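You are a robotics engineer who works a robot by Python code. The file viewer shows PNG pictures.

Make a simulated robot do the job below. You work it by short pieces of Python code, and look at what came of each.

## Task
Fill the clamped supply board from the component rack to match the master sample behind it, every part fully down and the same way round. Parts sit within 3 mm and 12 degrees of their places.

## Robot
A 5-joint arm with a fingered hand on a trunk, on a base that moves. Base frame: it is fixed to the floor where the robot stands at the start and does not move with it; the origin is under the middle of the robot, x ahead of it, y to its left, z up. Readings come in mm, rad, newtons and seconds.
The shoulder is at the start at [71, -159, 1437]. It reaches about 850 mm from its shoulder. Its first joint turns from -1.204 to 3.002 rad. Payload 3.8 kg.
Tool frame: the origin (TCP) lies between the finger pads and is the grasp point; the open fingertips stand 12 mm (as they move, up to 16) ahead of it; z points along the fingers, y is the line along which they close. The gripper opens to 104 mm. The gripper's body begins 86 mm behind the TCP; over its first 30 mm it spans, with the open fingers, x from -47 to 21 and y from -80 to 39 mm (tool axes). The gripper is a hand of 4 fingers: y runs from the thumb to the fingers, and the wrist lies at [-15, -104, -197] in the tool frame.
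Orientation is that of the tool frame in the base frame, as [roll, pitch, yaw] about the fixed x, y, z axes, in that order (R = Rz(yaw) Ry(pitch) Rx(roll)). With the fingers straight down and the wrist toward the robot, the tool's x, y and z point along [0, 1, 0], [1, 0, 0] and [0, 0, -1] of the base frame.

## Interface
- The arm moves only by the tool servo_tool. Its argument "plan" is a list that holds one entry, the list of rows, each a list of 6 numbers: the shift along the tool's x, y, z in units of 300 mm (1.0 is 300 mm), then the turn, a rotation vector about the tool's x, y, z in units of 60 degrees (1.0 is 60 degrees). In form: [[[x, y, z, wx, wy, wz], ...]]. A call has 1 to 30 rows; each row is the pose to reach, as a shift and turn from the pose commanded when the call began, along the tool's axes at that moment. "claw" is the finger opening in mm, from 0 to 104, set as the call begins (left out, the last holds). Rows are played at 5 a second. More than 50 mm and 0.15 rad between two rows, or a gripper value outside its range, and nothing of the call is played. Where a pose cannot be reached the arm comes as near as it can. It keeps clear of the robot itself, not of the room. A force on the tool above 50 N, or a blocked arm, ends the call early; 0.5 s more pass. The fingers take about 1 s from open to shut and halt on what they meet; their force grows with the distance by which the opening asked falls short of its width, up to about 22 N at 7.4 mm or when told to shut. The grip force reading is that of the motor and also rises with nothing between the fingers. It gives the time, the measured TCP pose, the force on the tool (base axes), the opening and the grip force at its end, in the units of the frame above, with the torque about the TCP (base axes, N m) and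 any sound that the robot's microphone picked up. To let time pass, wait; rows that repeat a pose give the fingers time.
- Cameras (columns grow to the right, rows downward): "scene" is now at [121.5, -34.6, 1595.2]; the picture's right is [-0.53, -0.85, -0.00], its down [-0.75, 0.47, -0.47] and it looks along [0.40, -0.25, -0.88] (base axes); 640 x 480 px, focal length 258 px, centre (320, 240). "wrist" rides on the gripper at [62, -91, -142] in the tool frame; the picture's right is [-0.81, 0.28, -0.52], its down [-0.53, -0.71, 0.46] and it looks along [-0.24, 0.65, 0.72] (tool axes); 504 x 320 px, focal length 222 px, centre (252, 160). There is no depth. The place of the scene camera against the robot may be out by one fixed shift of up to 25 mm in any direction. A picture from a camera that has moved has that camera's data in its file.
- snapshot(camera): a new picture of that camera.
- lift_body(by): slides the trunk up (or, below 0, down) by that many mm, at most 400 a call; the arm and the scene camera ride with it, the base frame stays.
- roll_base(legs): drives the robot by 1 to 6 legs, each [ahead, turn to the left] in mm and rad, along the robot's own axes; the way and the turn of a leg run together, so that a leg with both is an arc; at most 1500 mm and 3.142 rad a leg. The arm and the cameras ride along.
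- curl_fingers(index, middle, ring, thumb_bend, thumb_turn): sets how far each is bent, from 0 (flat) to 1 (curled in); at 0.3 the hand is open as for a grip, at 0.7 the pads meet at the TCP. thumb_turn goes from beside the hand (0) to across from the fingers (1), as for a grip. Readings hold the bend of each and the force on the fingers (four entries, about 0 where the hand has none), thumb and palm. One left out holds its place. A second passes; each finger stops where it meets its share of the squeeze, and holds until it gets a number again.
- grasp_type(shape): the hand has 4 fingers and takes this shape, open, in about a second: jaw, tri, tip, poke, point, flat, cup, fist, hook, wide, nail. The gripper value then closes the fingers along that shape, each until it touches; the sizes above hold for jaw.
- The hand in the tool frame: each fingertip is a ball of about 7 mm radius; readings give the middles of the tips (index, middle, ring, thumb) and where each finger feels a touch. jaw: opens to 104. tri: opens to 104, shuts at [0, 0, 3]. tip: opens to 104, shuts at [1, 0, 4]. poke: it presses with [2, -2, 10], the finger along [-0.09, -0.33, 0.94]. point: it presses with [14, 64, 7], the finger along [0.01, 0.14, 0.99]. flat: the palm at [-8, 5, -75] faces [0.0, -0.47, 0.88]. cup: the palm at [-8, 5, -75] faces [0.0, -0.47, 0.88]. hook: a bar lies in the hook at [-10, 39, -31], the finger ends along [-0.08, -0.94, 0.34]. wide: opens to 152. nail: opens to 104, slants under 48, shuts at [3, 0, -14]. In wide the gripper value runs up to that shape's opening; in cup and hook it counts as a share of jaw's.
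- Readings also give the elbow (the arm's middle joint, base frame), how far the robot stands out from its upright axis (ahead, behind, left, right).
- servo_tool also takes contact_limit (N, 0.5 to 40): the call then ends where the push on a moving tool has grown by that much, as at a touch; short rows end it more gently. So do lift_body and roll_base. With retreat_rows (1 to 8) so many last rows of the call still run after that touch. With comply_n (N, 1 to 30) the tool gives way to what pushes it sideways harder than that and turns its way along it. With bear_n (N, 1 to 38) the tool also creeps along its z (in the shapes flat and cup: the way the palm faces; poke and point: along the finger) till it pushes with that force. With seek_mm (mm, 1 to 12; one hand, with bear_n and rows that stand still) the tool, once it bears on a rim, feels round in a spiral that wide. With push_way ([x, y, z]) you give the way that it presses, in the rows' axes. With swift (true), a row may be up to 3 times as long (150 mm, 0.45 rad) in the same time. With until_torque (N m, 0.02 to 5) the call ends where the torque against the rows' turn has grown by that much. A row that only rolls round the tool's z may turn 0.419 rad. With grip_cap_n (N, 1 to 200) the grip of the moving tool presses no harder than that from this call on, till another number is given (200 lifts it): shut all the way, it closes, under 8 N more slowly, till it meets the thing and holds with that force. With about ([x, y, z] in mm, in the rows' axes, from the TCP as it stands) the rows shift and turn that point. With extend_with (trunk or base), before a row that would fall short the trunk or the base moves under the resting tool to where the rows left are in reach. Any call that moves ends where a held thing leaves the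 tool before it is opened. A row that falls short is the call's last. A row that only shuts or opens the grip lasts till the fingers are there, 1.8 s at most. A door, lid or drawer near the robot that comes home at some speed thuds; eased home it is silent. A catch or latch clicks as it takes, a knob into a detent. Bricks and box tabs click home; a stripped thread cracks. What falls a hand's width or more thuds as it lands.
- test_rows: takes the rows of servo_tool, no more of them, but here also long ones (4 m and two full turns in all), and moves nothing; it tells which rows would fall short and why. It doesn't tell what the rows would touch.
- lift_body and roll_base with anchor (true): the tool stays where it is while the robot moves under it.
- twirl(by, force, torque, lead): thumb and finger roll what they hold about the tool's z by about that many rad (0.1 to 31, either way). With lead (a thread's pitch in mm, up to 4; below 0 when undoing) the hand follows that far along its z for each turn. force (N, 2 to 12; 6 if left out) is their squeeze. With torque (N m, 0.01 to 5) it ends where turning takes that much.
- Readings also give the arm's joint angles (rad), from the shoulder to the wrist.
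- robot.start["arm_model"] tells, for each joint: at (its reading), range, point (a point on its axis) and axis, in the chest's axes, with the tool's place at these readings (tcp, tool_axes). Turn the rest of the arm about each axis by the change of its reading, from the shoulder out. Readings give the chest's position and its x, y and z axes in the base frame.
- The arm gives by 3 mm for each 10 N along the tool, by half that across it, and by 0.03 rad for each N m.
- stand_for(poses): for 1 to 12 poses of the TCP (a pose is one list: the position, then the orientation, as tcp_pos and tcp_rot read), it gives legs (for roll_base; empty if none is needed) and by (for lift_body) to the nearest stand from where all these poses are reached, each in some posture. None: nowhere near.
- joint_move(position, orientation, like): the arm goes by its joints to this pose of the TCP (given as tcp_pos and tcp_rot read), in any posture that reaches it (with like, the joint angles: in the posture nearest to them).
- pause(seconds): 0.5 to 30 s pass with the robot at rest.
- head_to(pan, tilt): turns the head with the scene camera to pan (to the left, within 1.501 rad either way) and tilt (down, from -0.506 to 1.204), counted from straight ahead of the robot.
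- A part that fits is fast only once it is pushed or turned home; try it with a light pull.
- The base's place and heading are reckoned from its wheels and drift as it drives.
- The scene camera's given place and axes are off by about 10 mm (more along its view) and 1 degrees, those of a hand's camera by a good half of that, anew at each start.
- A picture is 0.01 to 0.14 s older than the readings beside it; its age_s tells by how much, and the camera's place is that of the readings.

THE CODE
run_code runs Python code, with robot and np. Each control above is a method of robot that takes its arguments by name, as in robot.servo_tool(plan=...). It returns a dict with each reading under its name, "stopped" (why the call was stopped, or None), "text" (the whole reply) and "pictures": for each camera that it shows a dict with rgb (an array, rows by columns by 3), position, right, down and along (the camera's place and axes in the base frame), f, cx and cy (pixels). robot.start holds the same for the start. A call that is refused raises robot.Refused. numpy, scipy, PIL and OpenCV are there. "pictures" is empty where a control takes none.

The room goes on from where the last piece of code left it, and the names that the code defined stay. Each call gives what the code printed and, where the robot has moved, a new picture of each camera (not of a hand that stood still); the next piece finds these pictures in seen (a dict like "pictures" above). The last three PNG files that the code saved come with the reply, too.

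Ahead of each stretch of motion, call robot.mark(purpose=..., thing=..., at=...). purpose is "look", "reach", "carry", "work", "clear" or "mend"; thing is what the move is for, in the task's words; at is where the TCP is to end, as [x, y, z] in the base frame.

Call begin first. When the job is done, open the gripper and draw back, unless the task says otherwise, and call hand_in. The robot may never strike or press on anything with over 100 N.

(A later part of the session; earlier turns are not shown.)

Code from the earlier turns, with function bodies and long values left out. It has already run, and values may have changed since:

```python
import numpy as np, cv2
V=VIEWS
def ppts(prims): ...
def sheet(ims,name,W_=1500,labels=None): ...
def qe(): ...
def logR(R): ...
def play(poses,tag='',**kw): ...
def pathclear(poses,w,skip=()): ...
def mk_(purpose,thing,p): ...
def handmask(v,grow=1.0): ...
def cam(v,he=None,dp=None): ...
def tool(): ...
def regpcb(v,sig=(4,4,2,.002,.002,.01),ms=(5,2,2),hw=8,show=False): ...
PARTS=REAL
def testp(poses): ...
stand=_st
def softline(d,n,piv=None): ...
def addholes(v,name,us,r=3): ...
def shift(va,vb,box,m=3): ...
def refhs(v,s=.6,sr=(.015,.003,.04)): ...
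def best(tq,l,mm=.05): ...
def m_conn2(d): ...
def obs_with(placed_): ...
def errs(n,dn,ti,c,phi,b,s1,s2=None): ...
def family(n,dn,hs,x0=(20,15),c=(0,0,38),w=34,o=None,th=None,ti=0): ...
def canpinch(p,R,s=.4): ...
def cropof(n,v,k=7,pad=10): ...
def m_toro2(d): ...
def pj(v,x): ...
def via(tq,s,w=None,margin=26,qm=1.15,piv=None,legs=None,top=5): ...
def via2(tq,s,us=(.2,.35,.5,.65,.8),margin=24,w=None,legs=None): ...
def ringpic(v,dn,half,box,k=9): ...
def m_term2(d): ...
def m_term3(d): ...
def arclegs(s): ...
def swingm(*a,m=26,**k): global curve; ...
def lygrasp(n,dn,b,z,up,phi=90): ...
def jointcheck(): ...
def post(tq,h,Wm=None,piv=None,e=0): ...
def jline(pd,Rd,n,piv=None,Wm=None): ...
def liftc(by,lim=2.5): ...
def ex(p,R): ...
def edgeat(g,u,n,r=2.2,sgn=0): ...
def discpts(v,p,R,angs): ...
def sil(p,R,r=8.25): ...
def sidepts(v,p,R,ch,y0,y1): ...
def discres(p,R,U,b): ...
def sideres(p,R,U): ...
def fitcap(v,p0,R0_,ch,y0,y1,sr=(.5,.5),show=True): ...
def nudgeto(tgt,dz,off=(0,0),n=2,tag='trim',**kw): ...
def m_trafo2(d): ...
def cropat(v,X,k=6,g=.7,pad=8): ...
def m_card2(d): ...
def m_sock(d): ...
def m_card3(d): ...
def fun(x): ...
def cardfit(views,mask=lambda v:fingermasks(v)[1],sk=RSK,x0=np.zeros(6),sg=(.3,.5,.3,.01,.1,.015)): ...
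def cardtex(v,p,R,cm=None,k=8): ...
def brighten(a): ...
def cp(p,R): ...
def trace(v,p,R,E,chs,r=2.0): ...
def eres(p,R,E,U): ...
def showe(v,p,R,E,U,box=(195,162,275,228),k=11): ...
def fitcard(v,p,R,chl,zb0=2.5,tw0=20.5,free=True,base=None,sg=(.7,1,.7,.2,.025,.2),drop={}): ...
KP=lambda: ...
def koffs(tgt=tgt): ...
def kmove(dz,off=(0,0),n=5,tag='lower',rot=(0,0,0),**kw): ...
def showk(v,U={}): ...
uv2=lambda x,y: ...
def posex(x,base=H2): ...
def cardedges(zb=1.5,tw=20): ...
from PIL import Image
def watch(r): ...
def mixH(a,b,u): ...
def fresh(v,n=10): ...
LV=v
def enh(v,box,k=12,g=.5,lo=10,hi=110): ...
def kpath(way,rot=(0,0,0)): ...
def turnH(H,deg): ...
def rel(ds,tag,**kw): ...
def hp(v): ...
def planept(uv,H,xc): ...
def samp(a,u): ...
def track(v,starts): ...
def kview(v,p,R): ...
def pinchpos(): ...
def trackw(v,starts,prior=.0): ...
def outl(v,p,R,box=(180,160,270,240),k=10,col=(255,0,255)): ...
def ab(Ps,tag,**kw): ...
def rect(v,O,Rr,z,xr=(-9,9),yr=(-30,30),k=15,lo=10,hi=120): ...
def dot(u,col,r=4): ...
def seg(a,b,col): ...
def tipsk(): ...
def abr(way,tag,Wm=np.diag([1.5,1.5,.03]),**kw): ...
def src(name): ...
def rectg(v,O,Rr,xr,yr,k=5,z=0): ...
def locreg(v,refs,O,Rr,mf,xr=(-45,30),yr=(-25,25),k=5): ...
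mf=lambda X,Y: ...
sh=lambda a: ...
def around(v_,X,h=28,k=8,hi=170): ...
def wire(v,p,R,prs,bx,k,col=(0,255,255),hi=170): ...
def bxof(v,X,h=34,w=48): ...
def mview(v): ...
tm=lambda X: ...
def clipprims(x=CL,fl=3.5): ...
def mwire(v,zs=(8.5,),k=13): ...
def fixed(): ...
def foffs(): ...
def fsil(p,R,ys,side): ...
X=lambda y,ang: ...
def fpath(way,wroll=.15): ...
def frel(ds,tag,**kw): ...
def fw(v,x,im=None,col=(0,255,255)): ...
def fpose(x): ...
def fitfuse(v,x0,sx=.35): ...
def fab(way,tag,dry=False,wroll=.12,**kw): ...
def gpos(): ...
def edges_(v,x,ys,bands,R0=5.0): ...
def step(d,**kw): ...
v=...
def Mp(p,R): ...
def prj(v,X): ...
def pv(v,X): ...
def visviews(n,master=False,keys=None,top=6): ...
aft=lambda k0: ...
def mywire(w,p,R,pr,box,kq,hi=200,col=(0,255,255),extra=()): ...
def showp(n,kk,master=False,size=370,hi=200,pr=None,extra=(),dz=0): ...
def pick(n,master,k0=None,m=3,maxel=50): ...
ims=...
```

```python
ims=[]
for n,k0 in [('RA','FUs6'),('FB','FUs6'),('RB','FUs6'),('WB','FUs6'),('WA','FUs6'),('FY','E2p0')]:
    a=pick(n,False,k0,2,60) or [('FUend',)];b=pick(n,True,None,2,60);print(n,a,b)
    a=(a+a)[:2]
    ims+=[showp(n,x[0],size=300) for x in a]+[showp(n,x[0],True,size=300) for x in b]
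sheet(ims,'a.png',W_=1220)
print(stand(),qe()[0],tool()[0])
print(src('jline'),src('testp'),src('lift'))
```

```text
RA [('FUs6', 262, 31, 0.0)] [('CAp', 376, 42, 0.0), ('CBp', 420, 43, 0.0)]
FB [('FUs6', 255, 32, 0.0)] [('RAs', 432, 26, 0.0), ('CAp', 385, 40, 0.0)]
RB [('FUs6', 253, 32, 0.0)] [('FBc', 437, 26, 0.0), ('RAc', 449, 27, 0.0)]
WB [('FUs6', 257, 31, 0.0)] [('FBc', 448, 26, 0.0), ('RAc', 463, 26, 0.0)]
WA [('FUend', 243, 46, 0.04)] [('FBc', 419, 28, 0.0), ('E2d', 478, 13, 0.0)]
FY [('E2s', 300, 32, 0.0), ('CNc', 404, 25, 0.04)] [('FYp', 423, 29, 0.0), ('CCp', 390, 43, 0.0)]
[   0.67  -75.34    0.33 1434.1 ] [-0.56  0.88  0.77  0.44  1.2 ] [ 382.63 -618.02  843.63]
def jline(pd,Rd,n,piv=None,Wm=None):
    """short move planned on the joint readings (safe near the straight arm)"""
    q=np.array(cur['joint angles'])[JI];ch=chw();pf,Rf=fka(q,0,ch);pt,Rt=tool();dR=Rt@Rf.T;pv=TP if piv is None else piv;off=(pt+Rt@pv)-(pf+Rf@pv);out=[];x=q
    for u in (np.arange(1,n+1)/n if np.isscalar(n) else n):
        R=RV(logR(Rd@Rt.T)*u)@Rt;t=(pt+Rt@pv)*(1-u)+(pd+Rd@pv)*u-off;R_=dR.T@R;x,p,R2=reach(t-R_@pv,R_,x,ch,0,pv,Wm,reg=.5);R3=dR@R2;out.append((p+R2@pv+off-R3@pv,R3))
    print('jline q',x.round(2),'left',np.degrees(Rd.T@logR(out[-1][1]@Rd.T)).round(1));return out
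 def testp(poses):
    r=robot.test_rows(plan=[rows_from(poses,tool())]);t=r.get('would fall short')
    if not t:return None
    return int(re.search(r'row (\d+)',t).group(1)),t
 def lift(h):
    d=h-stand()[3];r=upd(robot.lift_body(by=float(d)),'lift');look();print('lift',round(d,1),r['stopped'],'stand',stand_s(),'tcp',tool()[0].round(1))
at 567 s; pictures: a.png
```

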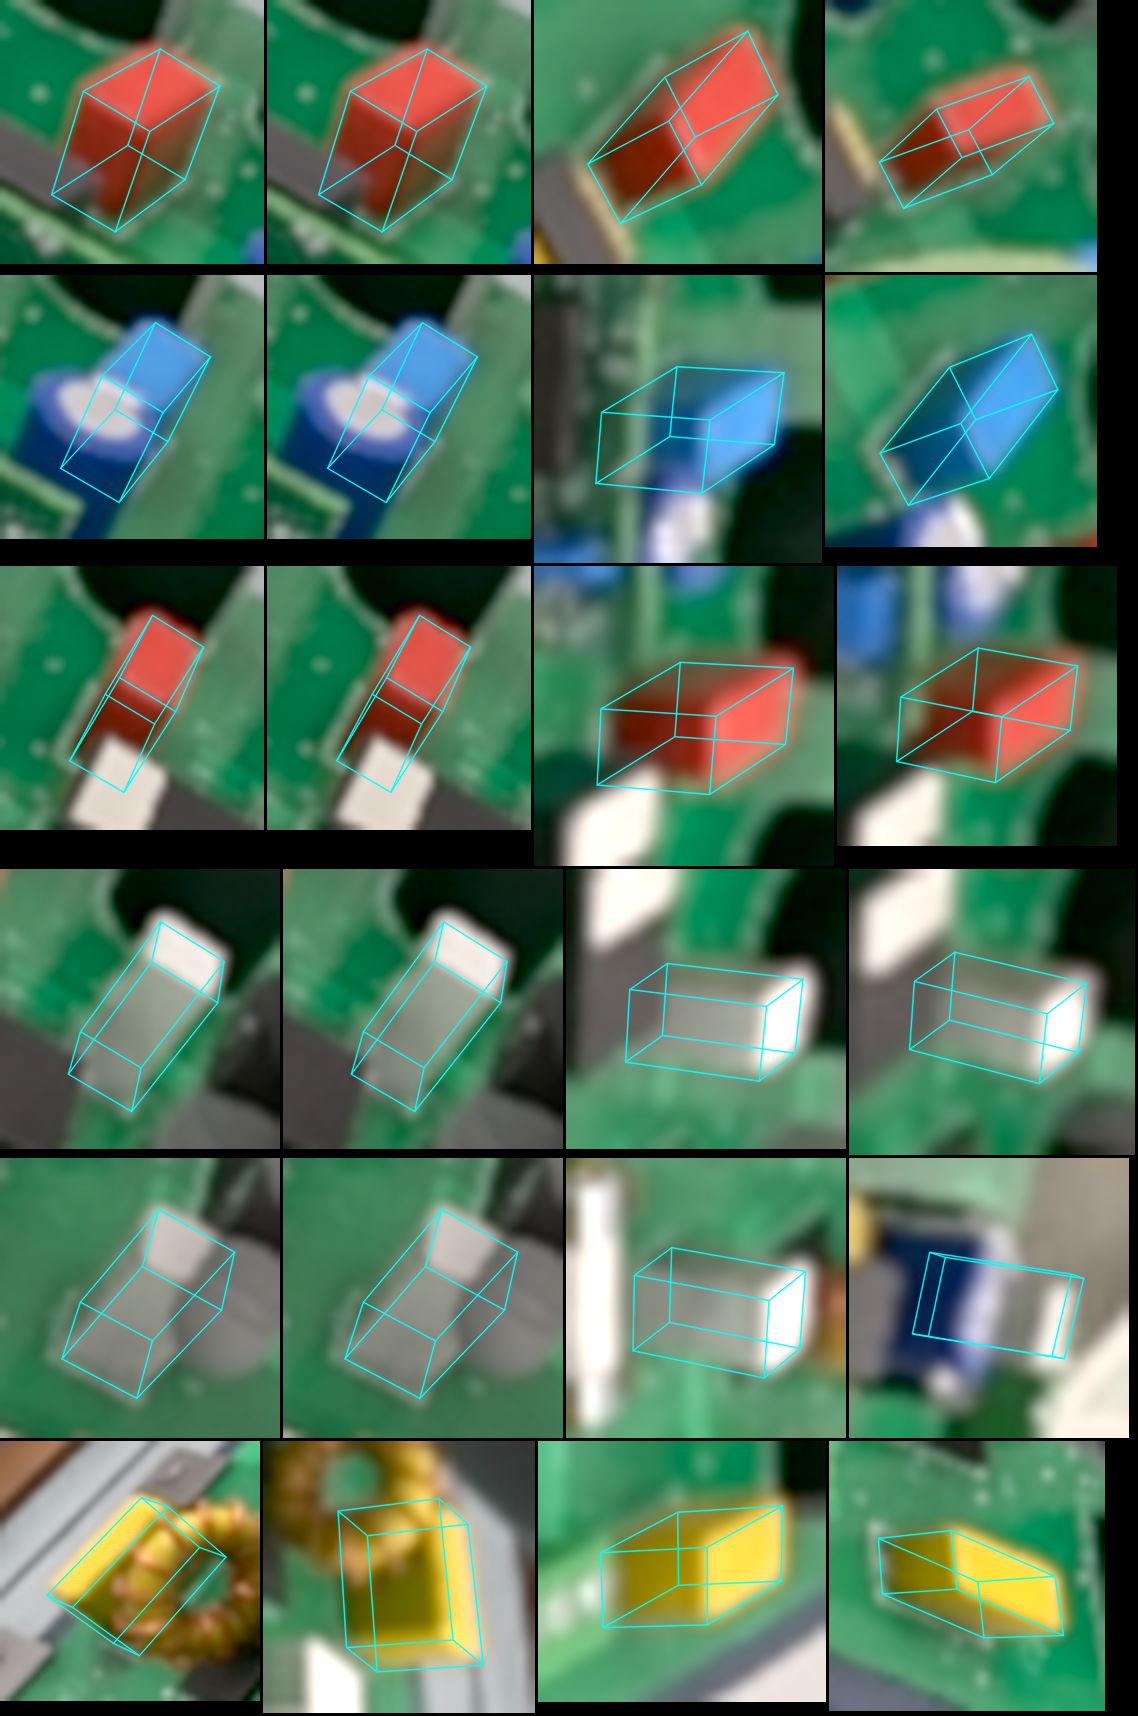

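```python
p0,R0=tool();c0,Rc0=cam(LV);hm=handmask(LV);print(hm.shape,hm.mean(),hm[160,450],hm[100,50])
co=R0.T@(c0-p0);Ro=R0.T@Rc0
def visat(p,R):
    c=p+R@co;Rc=R@Ro;o={}
    for n in ['TB','FY','HS','TO','WA','FU','CN','CA']:
        P_=PARTS[n];X=ppts(P_['mk'](P_['d']))@P_['R'].T+P_['p'];uv=prj(c,Rc,X).round().astype(int)
        ok=(uv[:,0]>=0)&(uv[:,0]<504)&(uv[:,1]>=0)&(uv[:,1]<320);u=uv[ok]
        free=(hm[u[:,1],u[:,0]]==hm[100,50]).sum()/len(uv);o[n]=(round(free,1),tuple(uv.mean(0).astype(int).tolist()))
    return o
for d in [(-60,-40,130),(-60,-80,130),(-40,-100,130),(-90,-60,130),(-90,-90,110),(-100,-20,140),(-70,-70,170)]:
    ps=softline(d,6);print(d,np.degrees(logR(ps[-1][1]@R0.T)).round(0),(ps[-1][0]-p0-d).round(1),testp(ps),pathclear(ps,60),visat(*ps[-1]))
```

```text
(320, 504) 0.2595486111111111 1 0
(-60, -40, 130) [22.  2.  7.] [ 0.3 -1.4 -0.5] None {'WA': (37.2, 0), 'clips': (47.8, 0), 'FU': (49.4, 0)} {'TB': (np.float64(0.0), (254, 219)), 'FY': (np.float64(0.7), (266, 194)), 'HS': (np.float64(0.1), (267, 167)), 'TO': (np.float64(0.5), (246, 185)), 'WA': (np.float64(1.0), (227, 201)), 'FU': (np.float64(1.0), (209, 213)), 'CN': (np.float64(1.0), (126, 172)), 'CA': (np.float64(1.0), (168, 134))}
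(-60, -80, 130) [13.  5.  4.] [ 0.4 -0.8 -0.2] None {'WA': (37.7, 0), 'clips': (49.0, 0), 'FU': (50.6, 0)} {'TB': (np.float64(1.0), (215, 202)), 'FY': (np.float64(1.0), (230, 177)), 'HS': (np.float64(1.0), (234, 151)), 'TO': (np.float64(1.0), (211, 167)), 'WA': (np.float64(1.0), (189, 182)), 'FU': (np.float64(1.0), (168, 193)), 'CN': (np.float64(1.0), (79, 143)), 'CA': (np.float64(1.0), (132, 106))}
(-40, -100, 130) [7. 4. 2.] [ 0.3 -0.5 -0.1] None {'WA': (37.8, 0), 'TB': (49.8, 0), 'clips': (50.9, 0)} {'TB': (np.float64(1.0), (187, 205)), 'FY': (np.float64(1.0), (205, 179)), 'HS': (np.float64(1.0), (211, 151)), 'TO': (np.float64(1.0), (184, 167)), 'WA': (np.float64(1.0), (160, 184)), 'FU': (np.float64(1.0), (135, 195)), 'CN': (np.float64(1.0), (32, 135)), 'CA': (np.float64(1.0), (98, 97))}
(-90, -60, 130) [18.  6.  6.] [ 0.5 -1.2 -0.4] None {'WA': (38.7, 0), 'clips': (47.3, 0), 'FU': (48.4, 0)} {'TB': (np.float64(1.0), (243, 192)), 'FY': (np.float64(0.0), (256, 170)), 'HS': (np.float64(0.8), (258, 146)), 'TO': (np.float64(1.0), (237, 161)), 'WA': (np.float64(1.0), (219, 175)), 'FU': (np.float64(1.0), (201, 185)), 'CN': (np.float64(1.0), (122, 143)), 'CA': (np.float64(1.0), (164, 109))}
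(-90, -90, 110) [9. 6. 3.] [ 0.5 -0.6 -0.1] None {'WA': (36.4, 0), 'clips': (45.3, 0), 'FU': (46.5, 0)} {'TB': (np.float64(1.0), (212, 173)), 'FY': (np.float64(1.0), (227, 151)), 'HS': (np.float64(1.0), (232, 126)), 'TO': (np.float64(1.0), (208, 139)), 'WA': (np.float64(1.0), (186, 153)), 'FU': (np.float64(1.0), (166, 161)), 'CN': (np.float64(1.0), (73, 107)), 'CA': (np.float64(1.0), (128, 74))}
(-100, -20, 140) [28.  4.  9.] [ 0.5 -1.8 -0.8] None {'WA': (40.8, 0), 'clips': (47.8, 0), 'FU': (48.7, 0)} {'TB': (np.float64(0.0), (285, 205)), 'FY': (np.float64(0.0), (295, 182)), 'HS': (np.float64(0.0), (295, 158)), 'TO': (np.float64(0.1), (276, 175)), 'WA': (np.float64(0.9), (259, 190)), 'FU': (np.float64(1.0), (244, 200)), 'CN': (np.float64(1.0), (170, 167)), 'CA': (np.float64(1.0), (203, 133))}
(-70, -70, 170) [20.  8.  7.] [ 0.7 -1.3 -0.5] None {'WA': (44.2, 0), 'clips': (54.6, 0), 'FU': (55.9, 0)} {'TB': (np.float64(0.3), (237, 208)), 'FY': (np.float64(0.5), (250, 185)), 'HS': (np.float64(0.7), (254, 160)), 'TO': (np.float64(1.0), (232, 176)), 'WA': (np.float64(1.0), (214, 191)), 'FU': (np.float64(1.0), (196, 202)), 'CN': (np.float64(1.0), (124, 161)), 'CA': (np.float64(1.0), (164, 125))}
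at 567 s; pictures: scene, wrist
```

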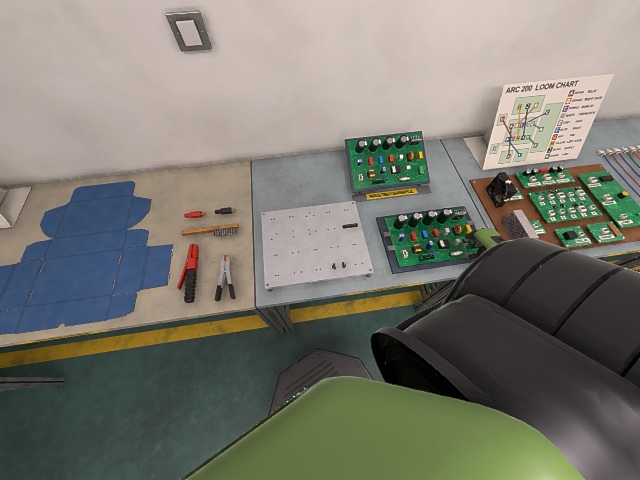

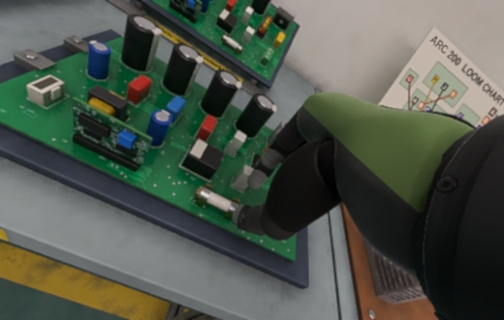

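```python
d=np.array([-78,-88,125.])
ps=softline(d,[.12,.33,.58,.82,1])
pc_=pathclear([tool()]+ps,60);print(pc_,testp(ps))
W_open=60 if list(pc_.values())[0][0]>6 else 40
print(W_open,pathclear([tool()]+ps,W_open))
mk_('clear','supply board',ps[-1][0])
r=play(ps,'withdraw',claw=W_open)
```

```text
{'WA': (14.7, 0), 'clips': (32.0, 0), 'RL': (33.5, 0)} None
60 {'WA': (14.7, 0), 'clips': (32.0, 0), 'RL': (33.5, 0)}
[withdraw] t 569.0 rows 5 stop None tcp [ 307.9 -707.8  969.8] err [ 2.8 -1.1  1.4] [-0.1  0.3 -0.1] F [-0.3, 0.6, 0.3] w 57.4 g 0.0 h 1436.1 {"joints allow a turn about the tool's z of": [0.0, 0.0]}
at 569 s; pictures: scene, wrist
```

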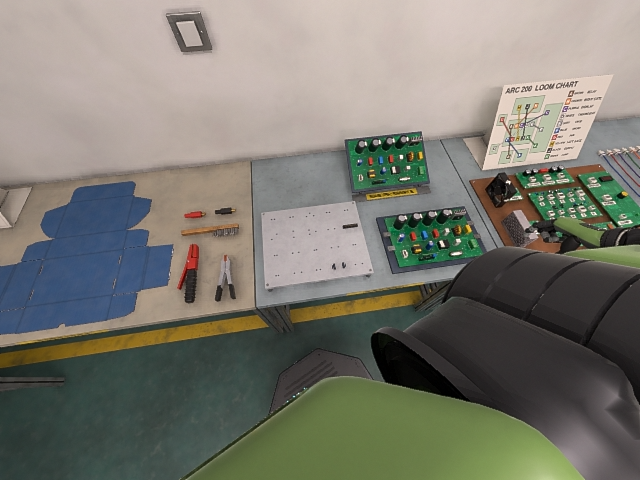

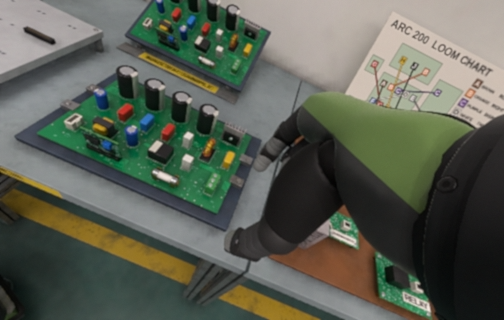

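```python
v=fresh(LV,14)
try:
    v2=regpcb(v,hw=5,ms=(4,2,2))
    if isinstance(v2,dict): v=v2
except Exception as e: print(e)
V['end']=v
Image.fromarray(enh(v,(10,0,280,235),k=6,g=.65,hi=225)).save('a.png')
sheet([showp(n,v,size=290) for n in PARTS],'b.png')
S=np.mean([robot.snapshot(camera='scene')['pictures']['scene']['rgb'].astype(float) for i in range(6)],0).astype(np.uint8)
Image.fromarray(S).crop((240,110,540,310)).resize((1500,1000),Image.LANCZOS).save('c.png')
```

```text
regpcb: too few 6
at 569 s; pictures: a.png, b.png, c.png
```

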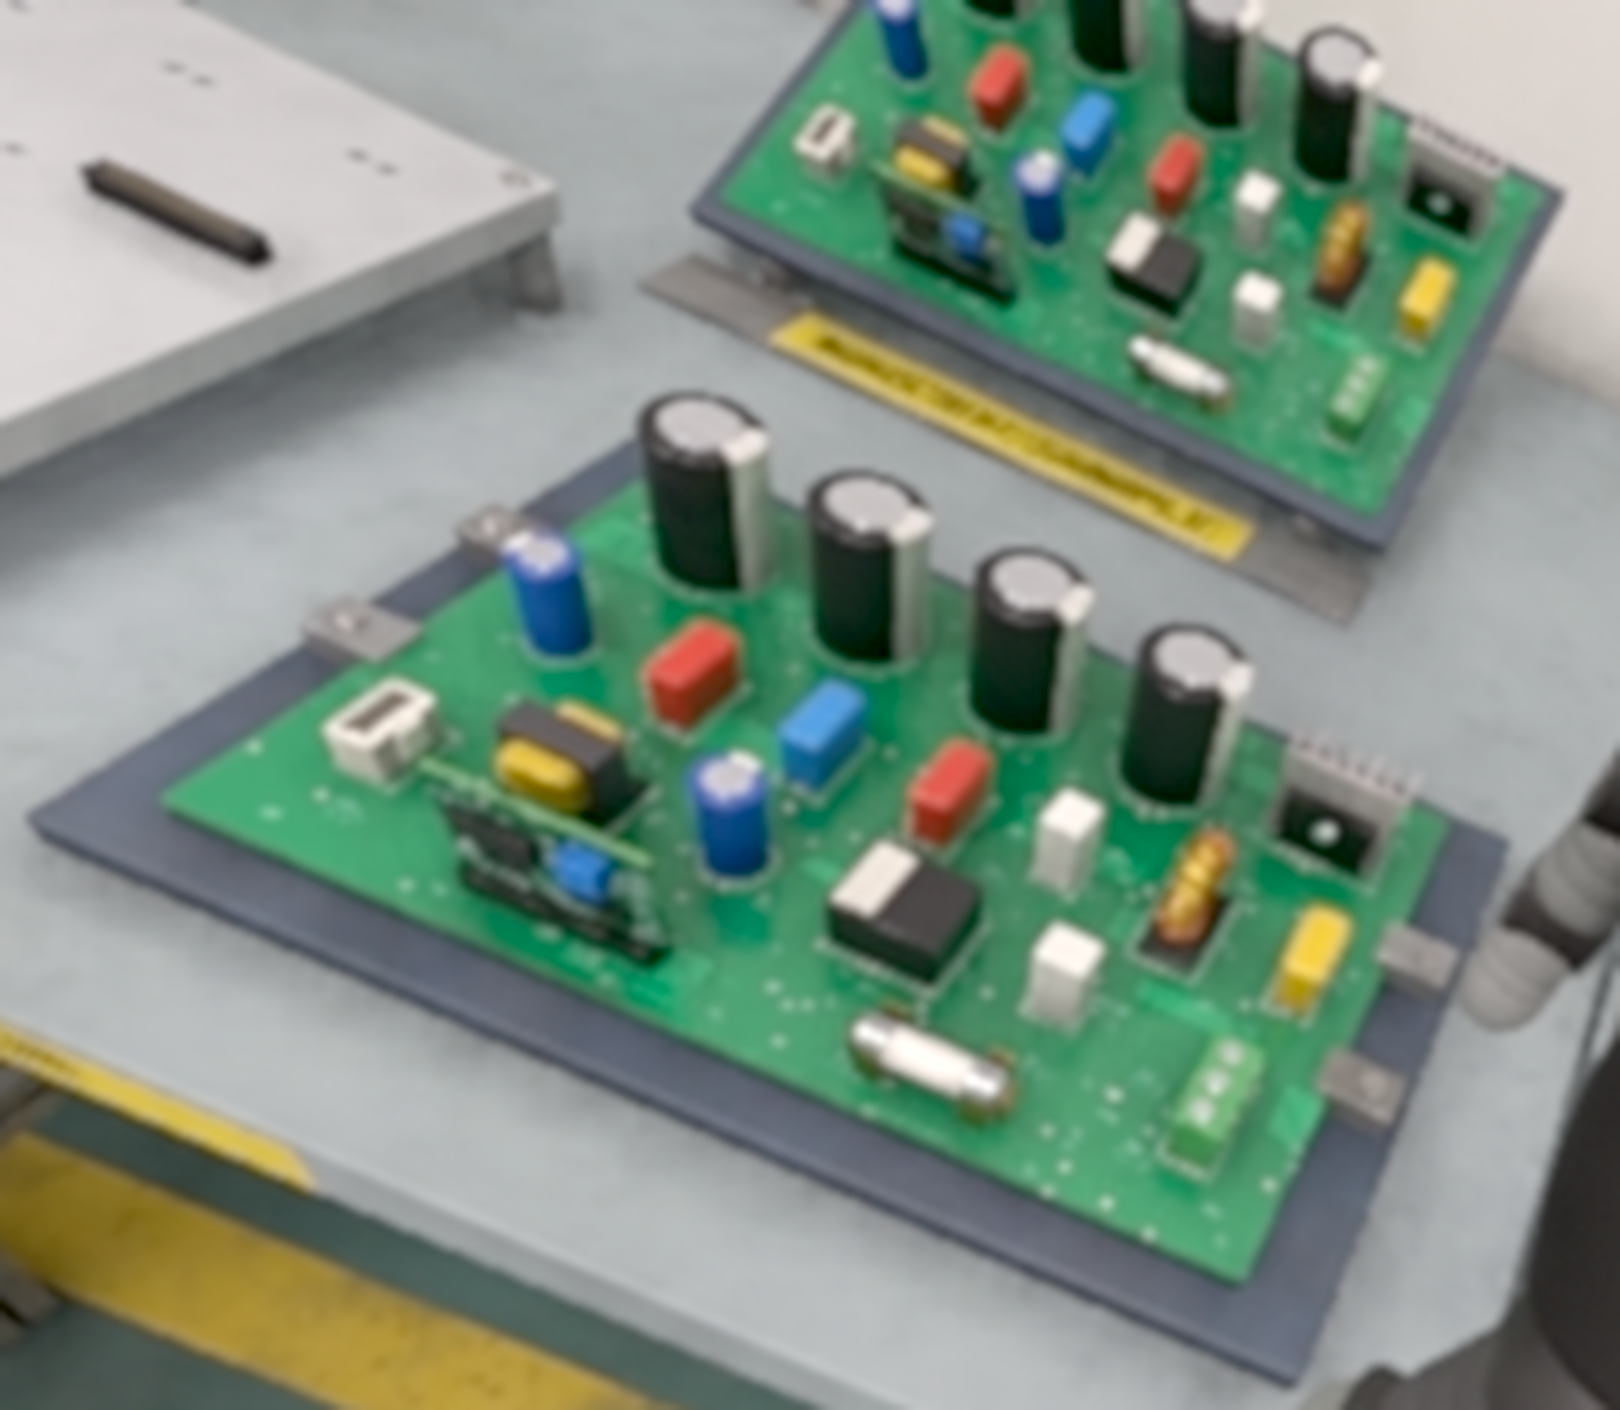

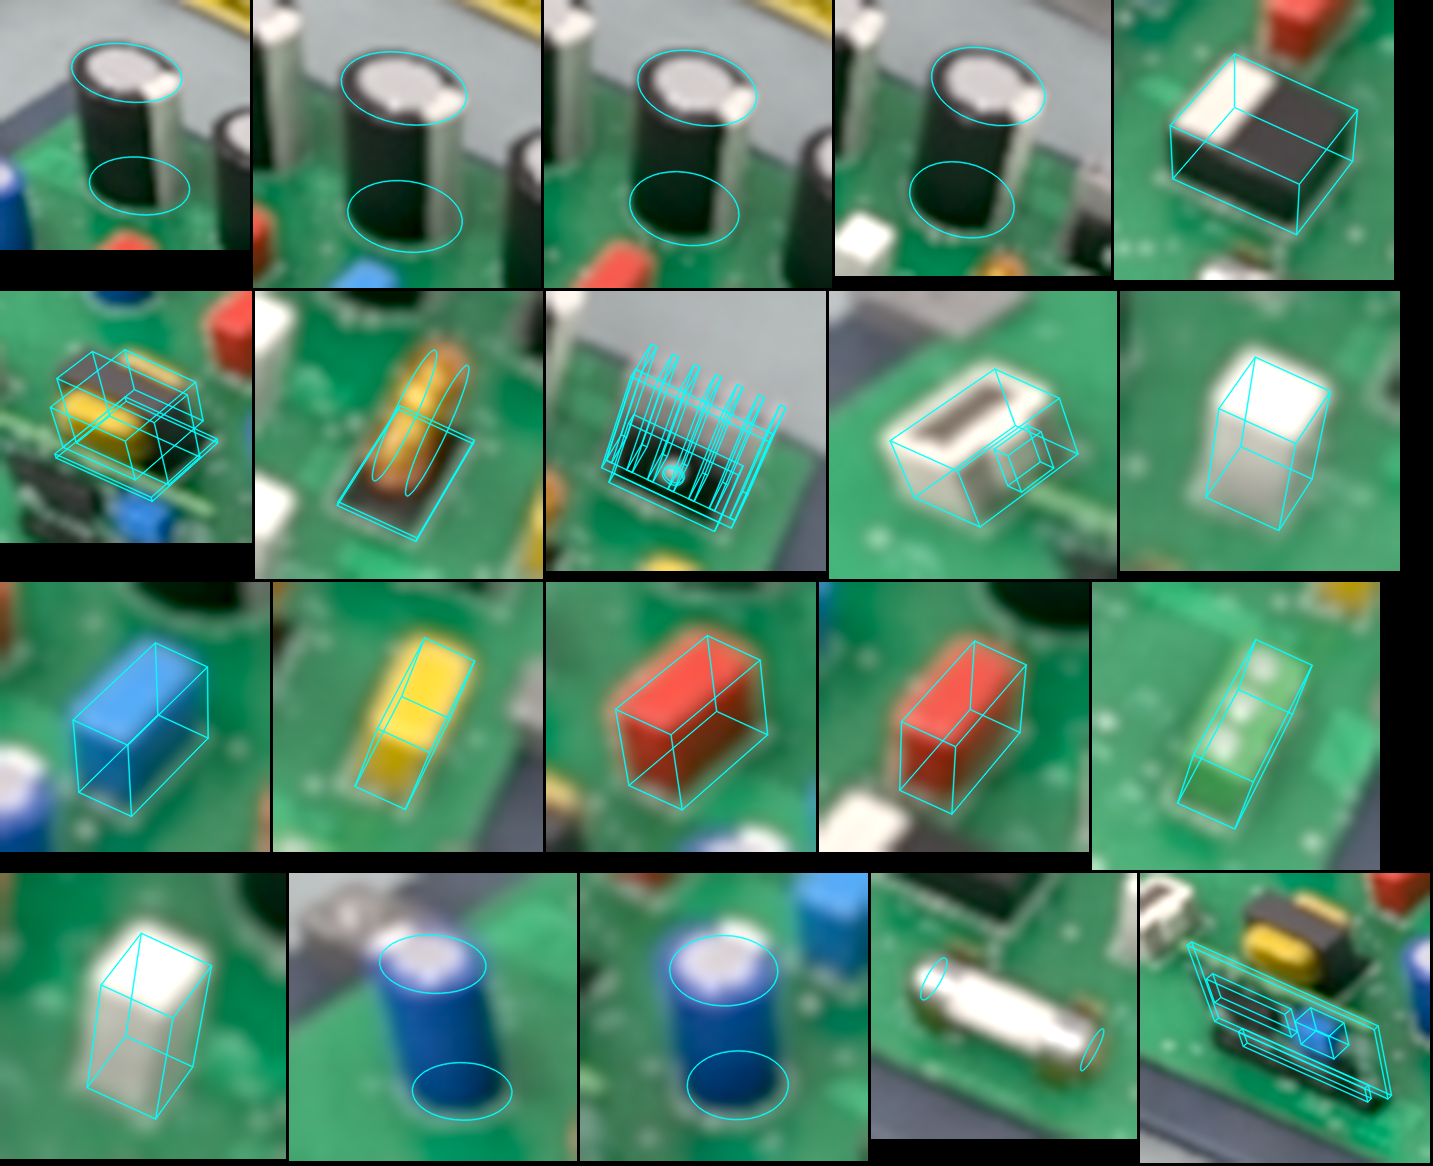

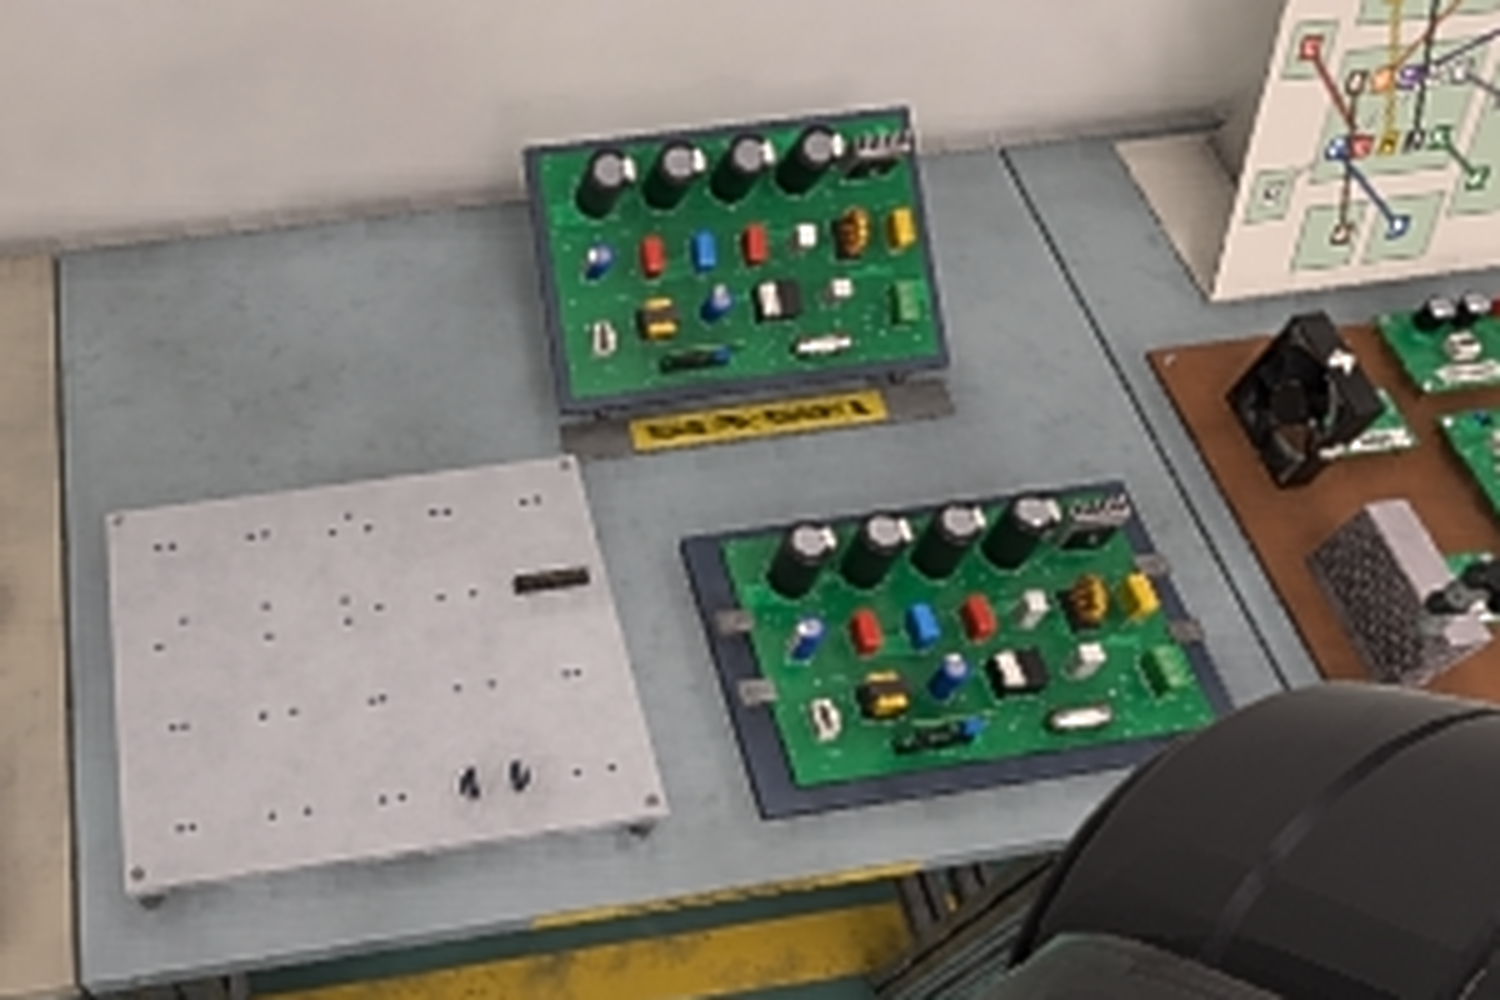

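Request:
hand_in()

```text
Handed in.
```

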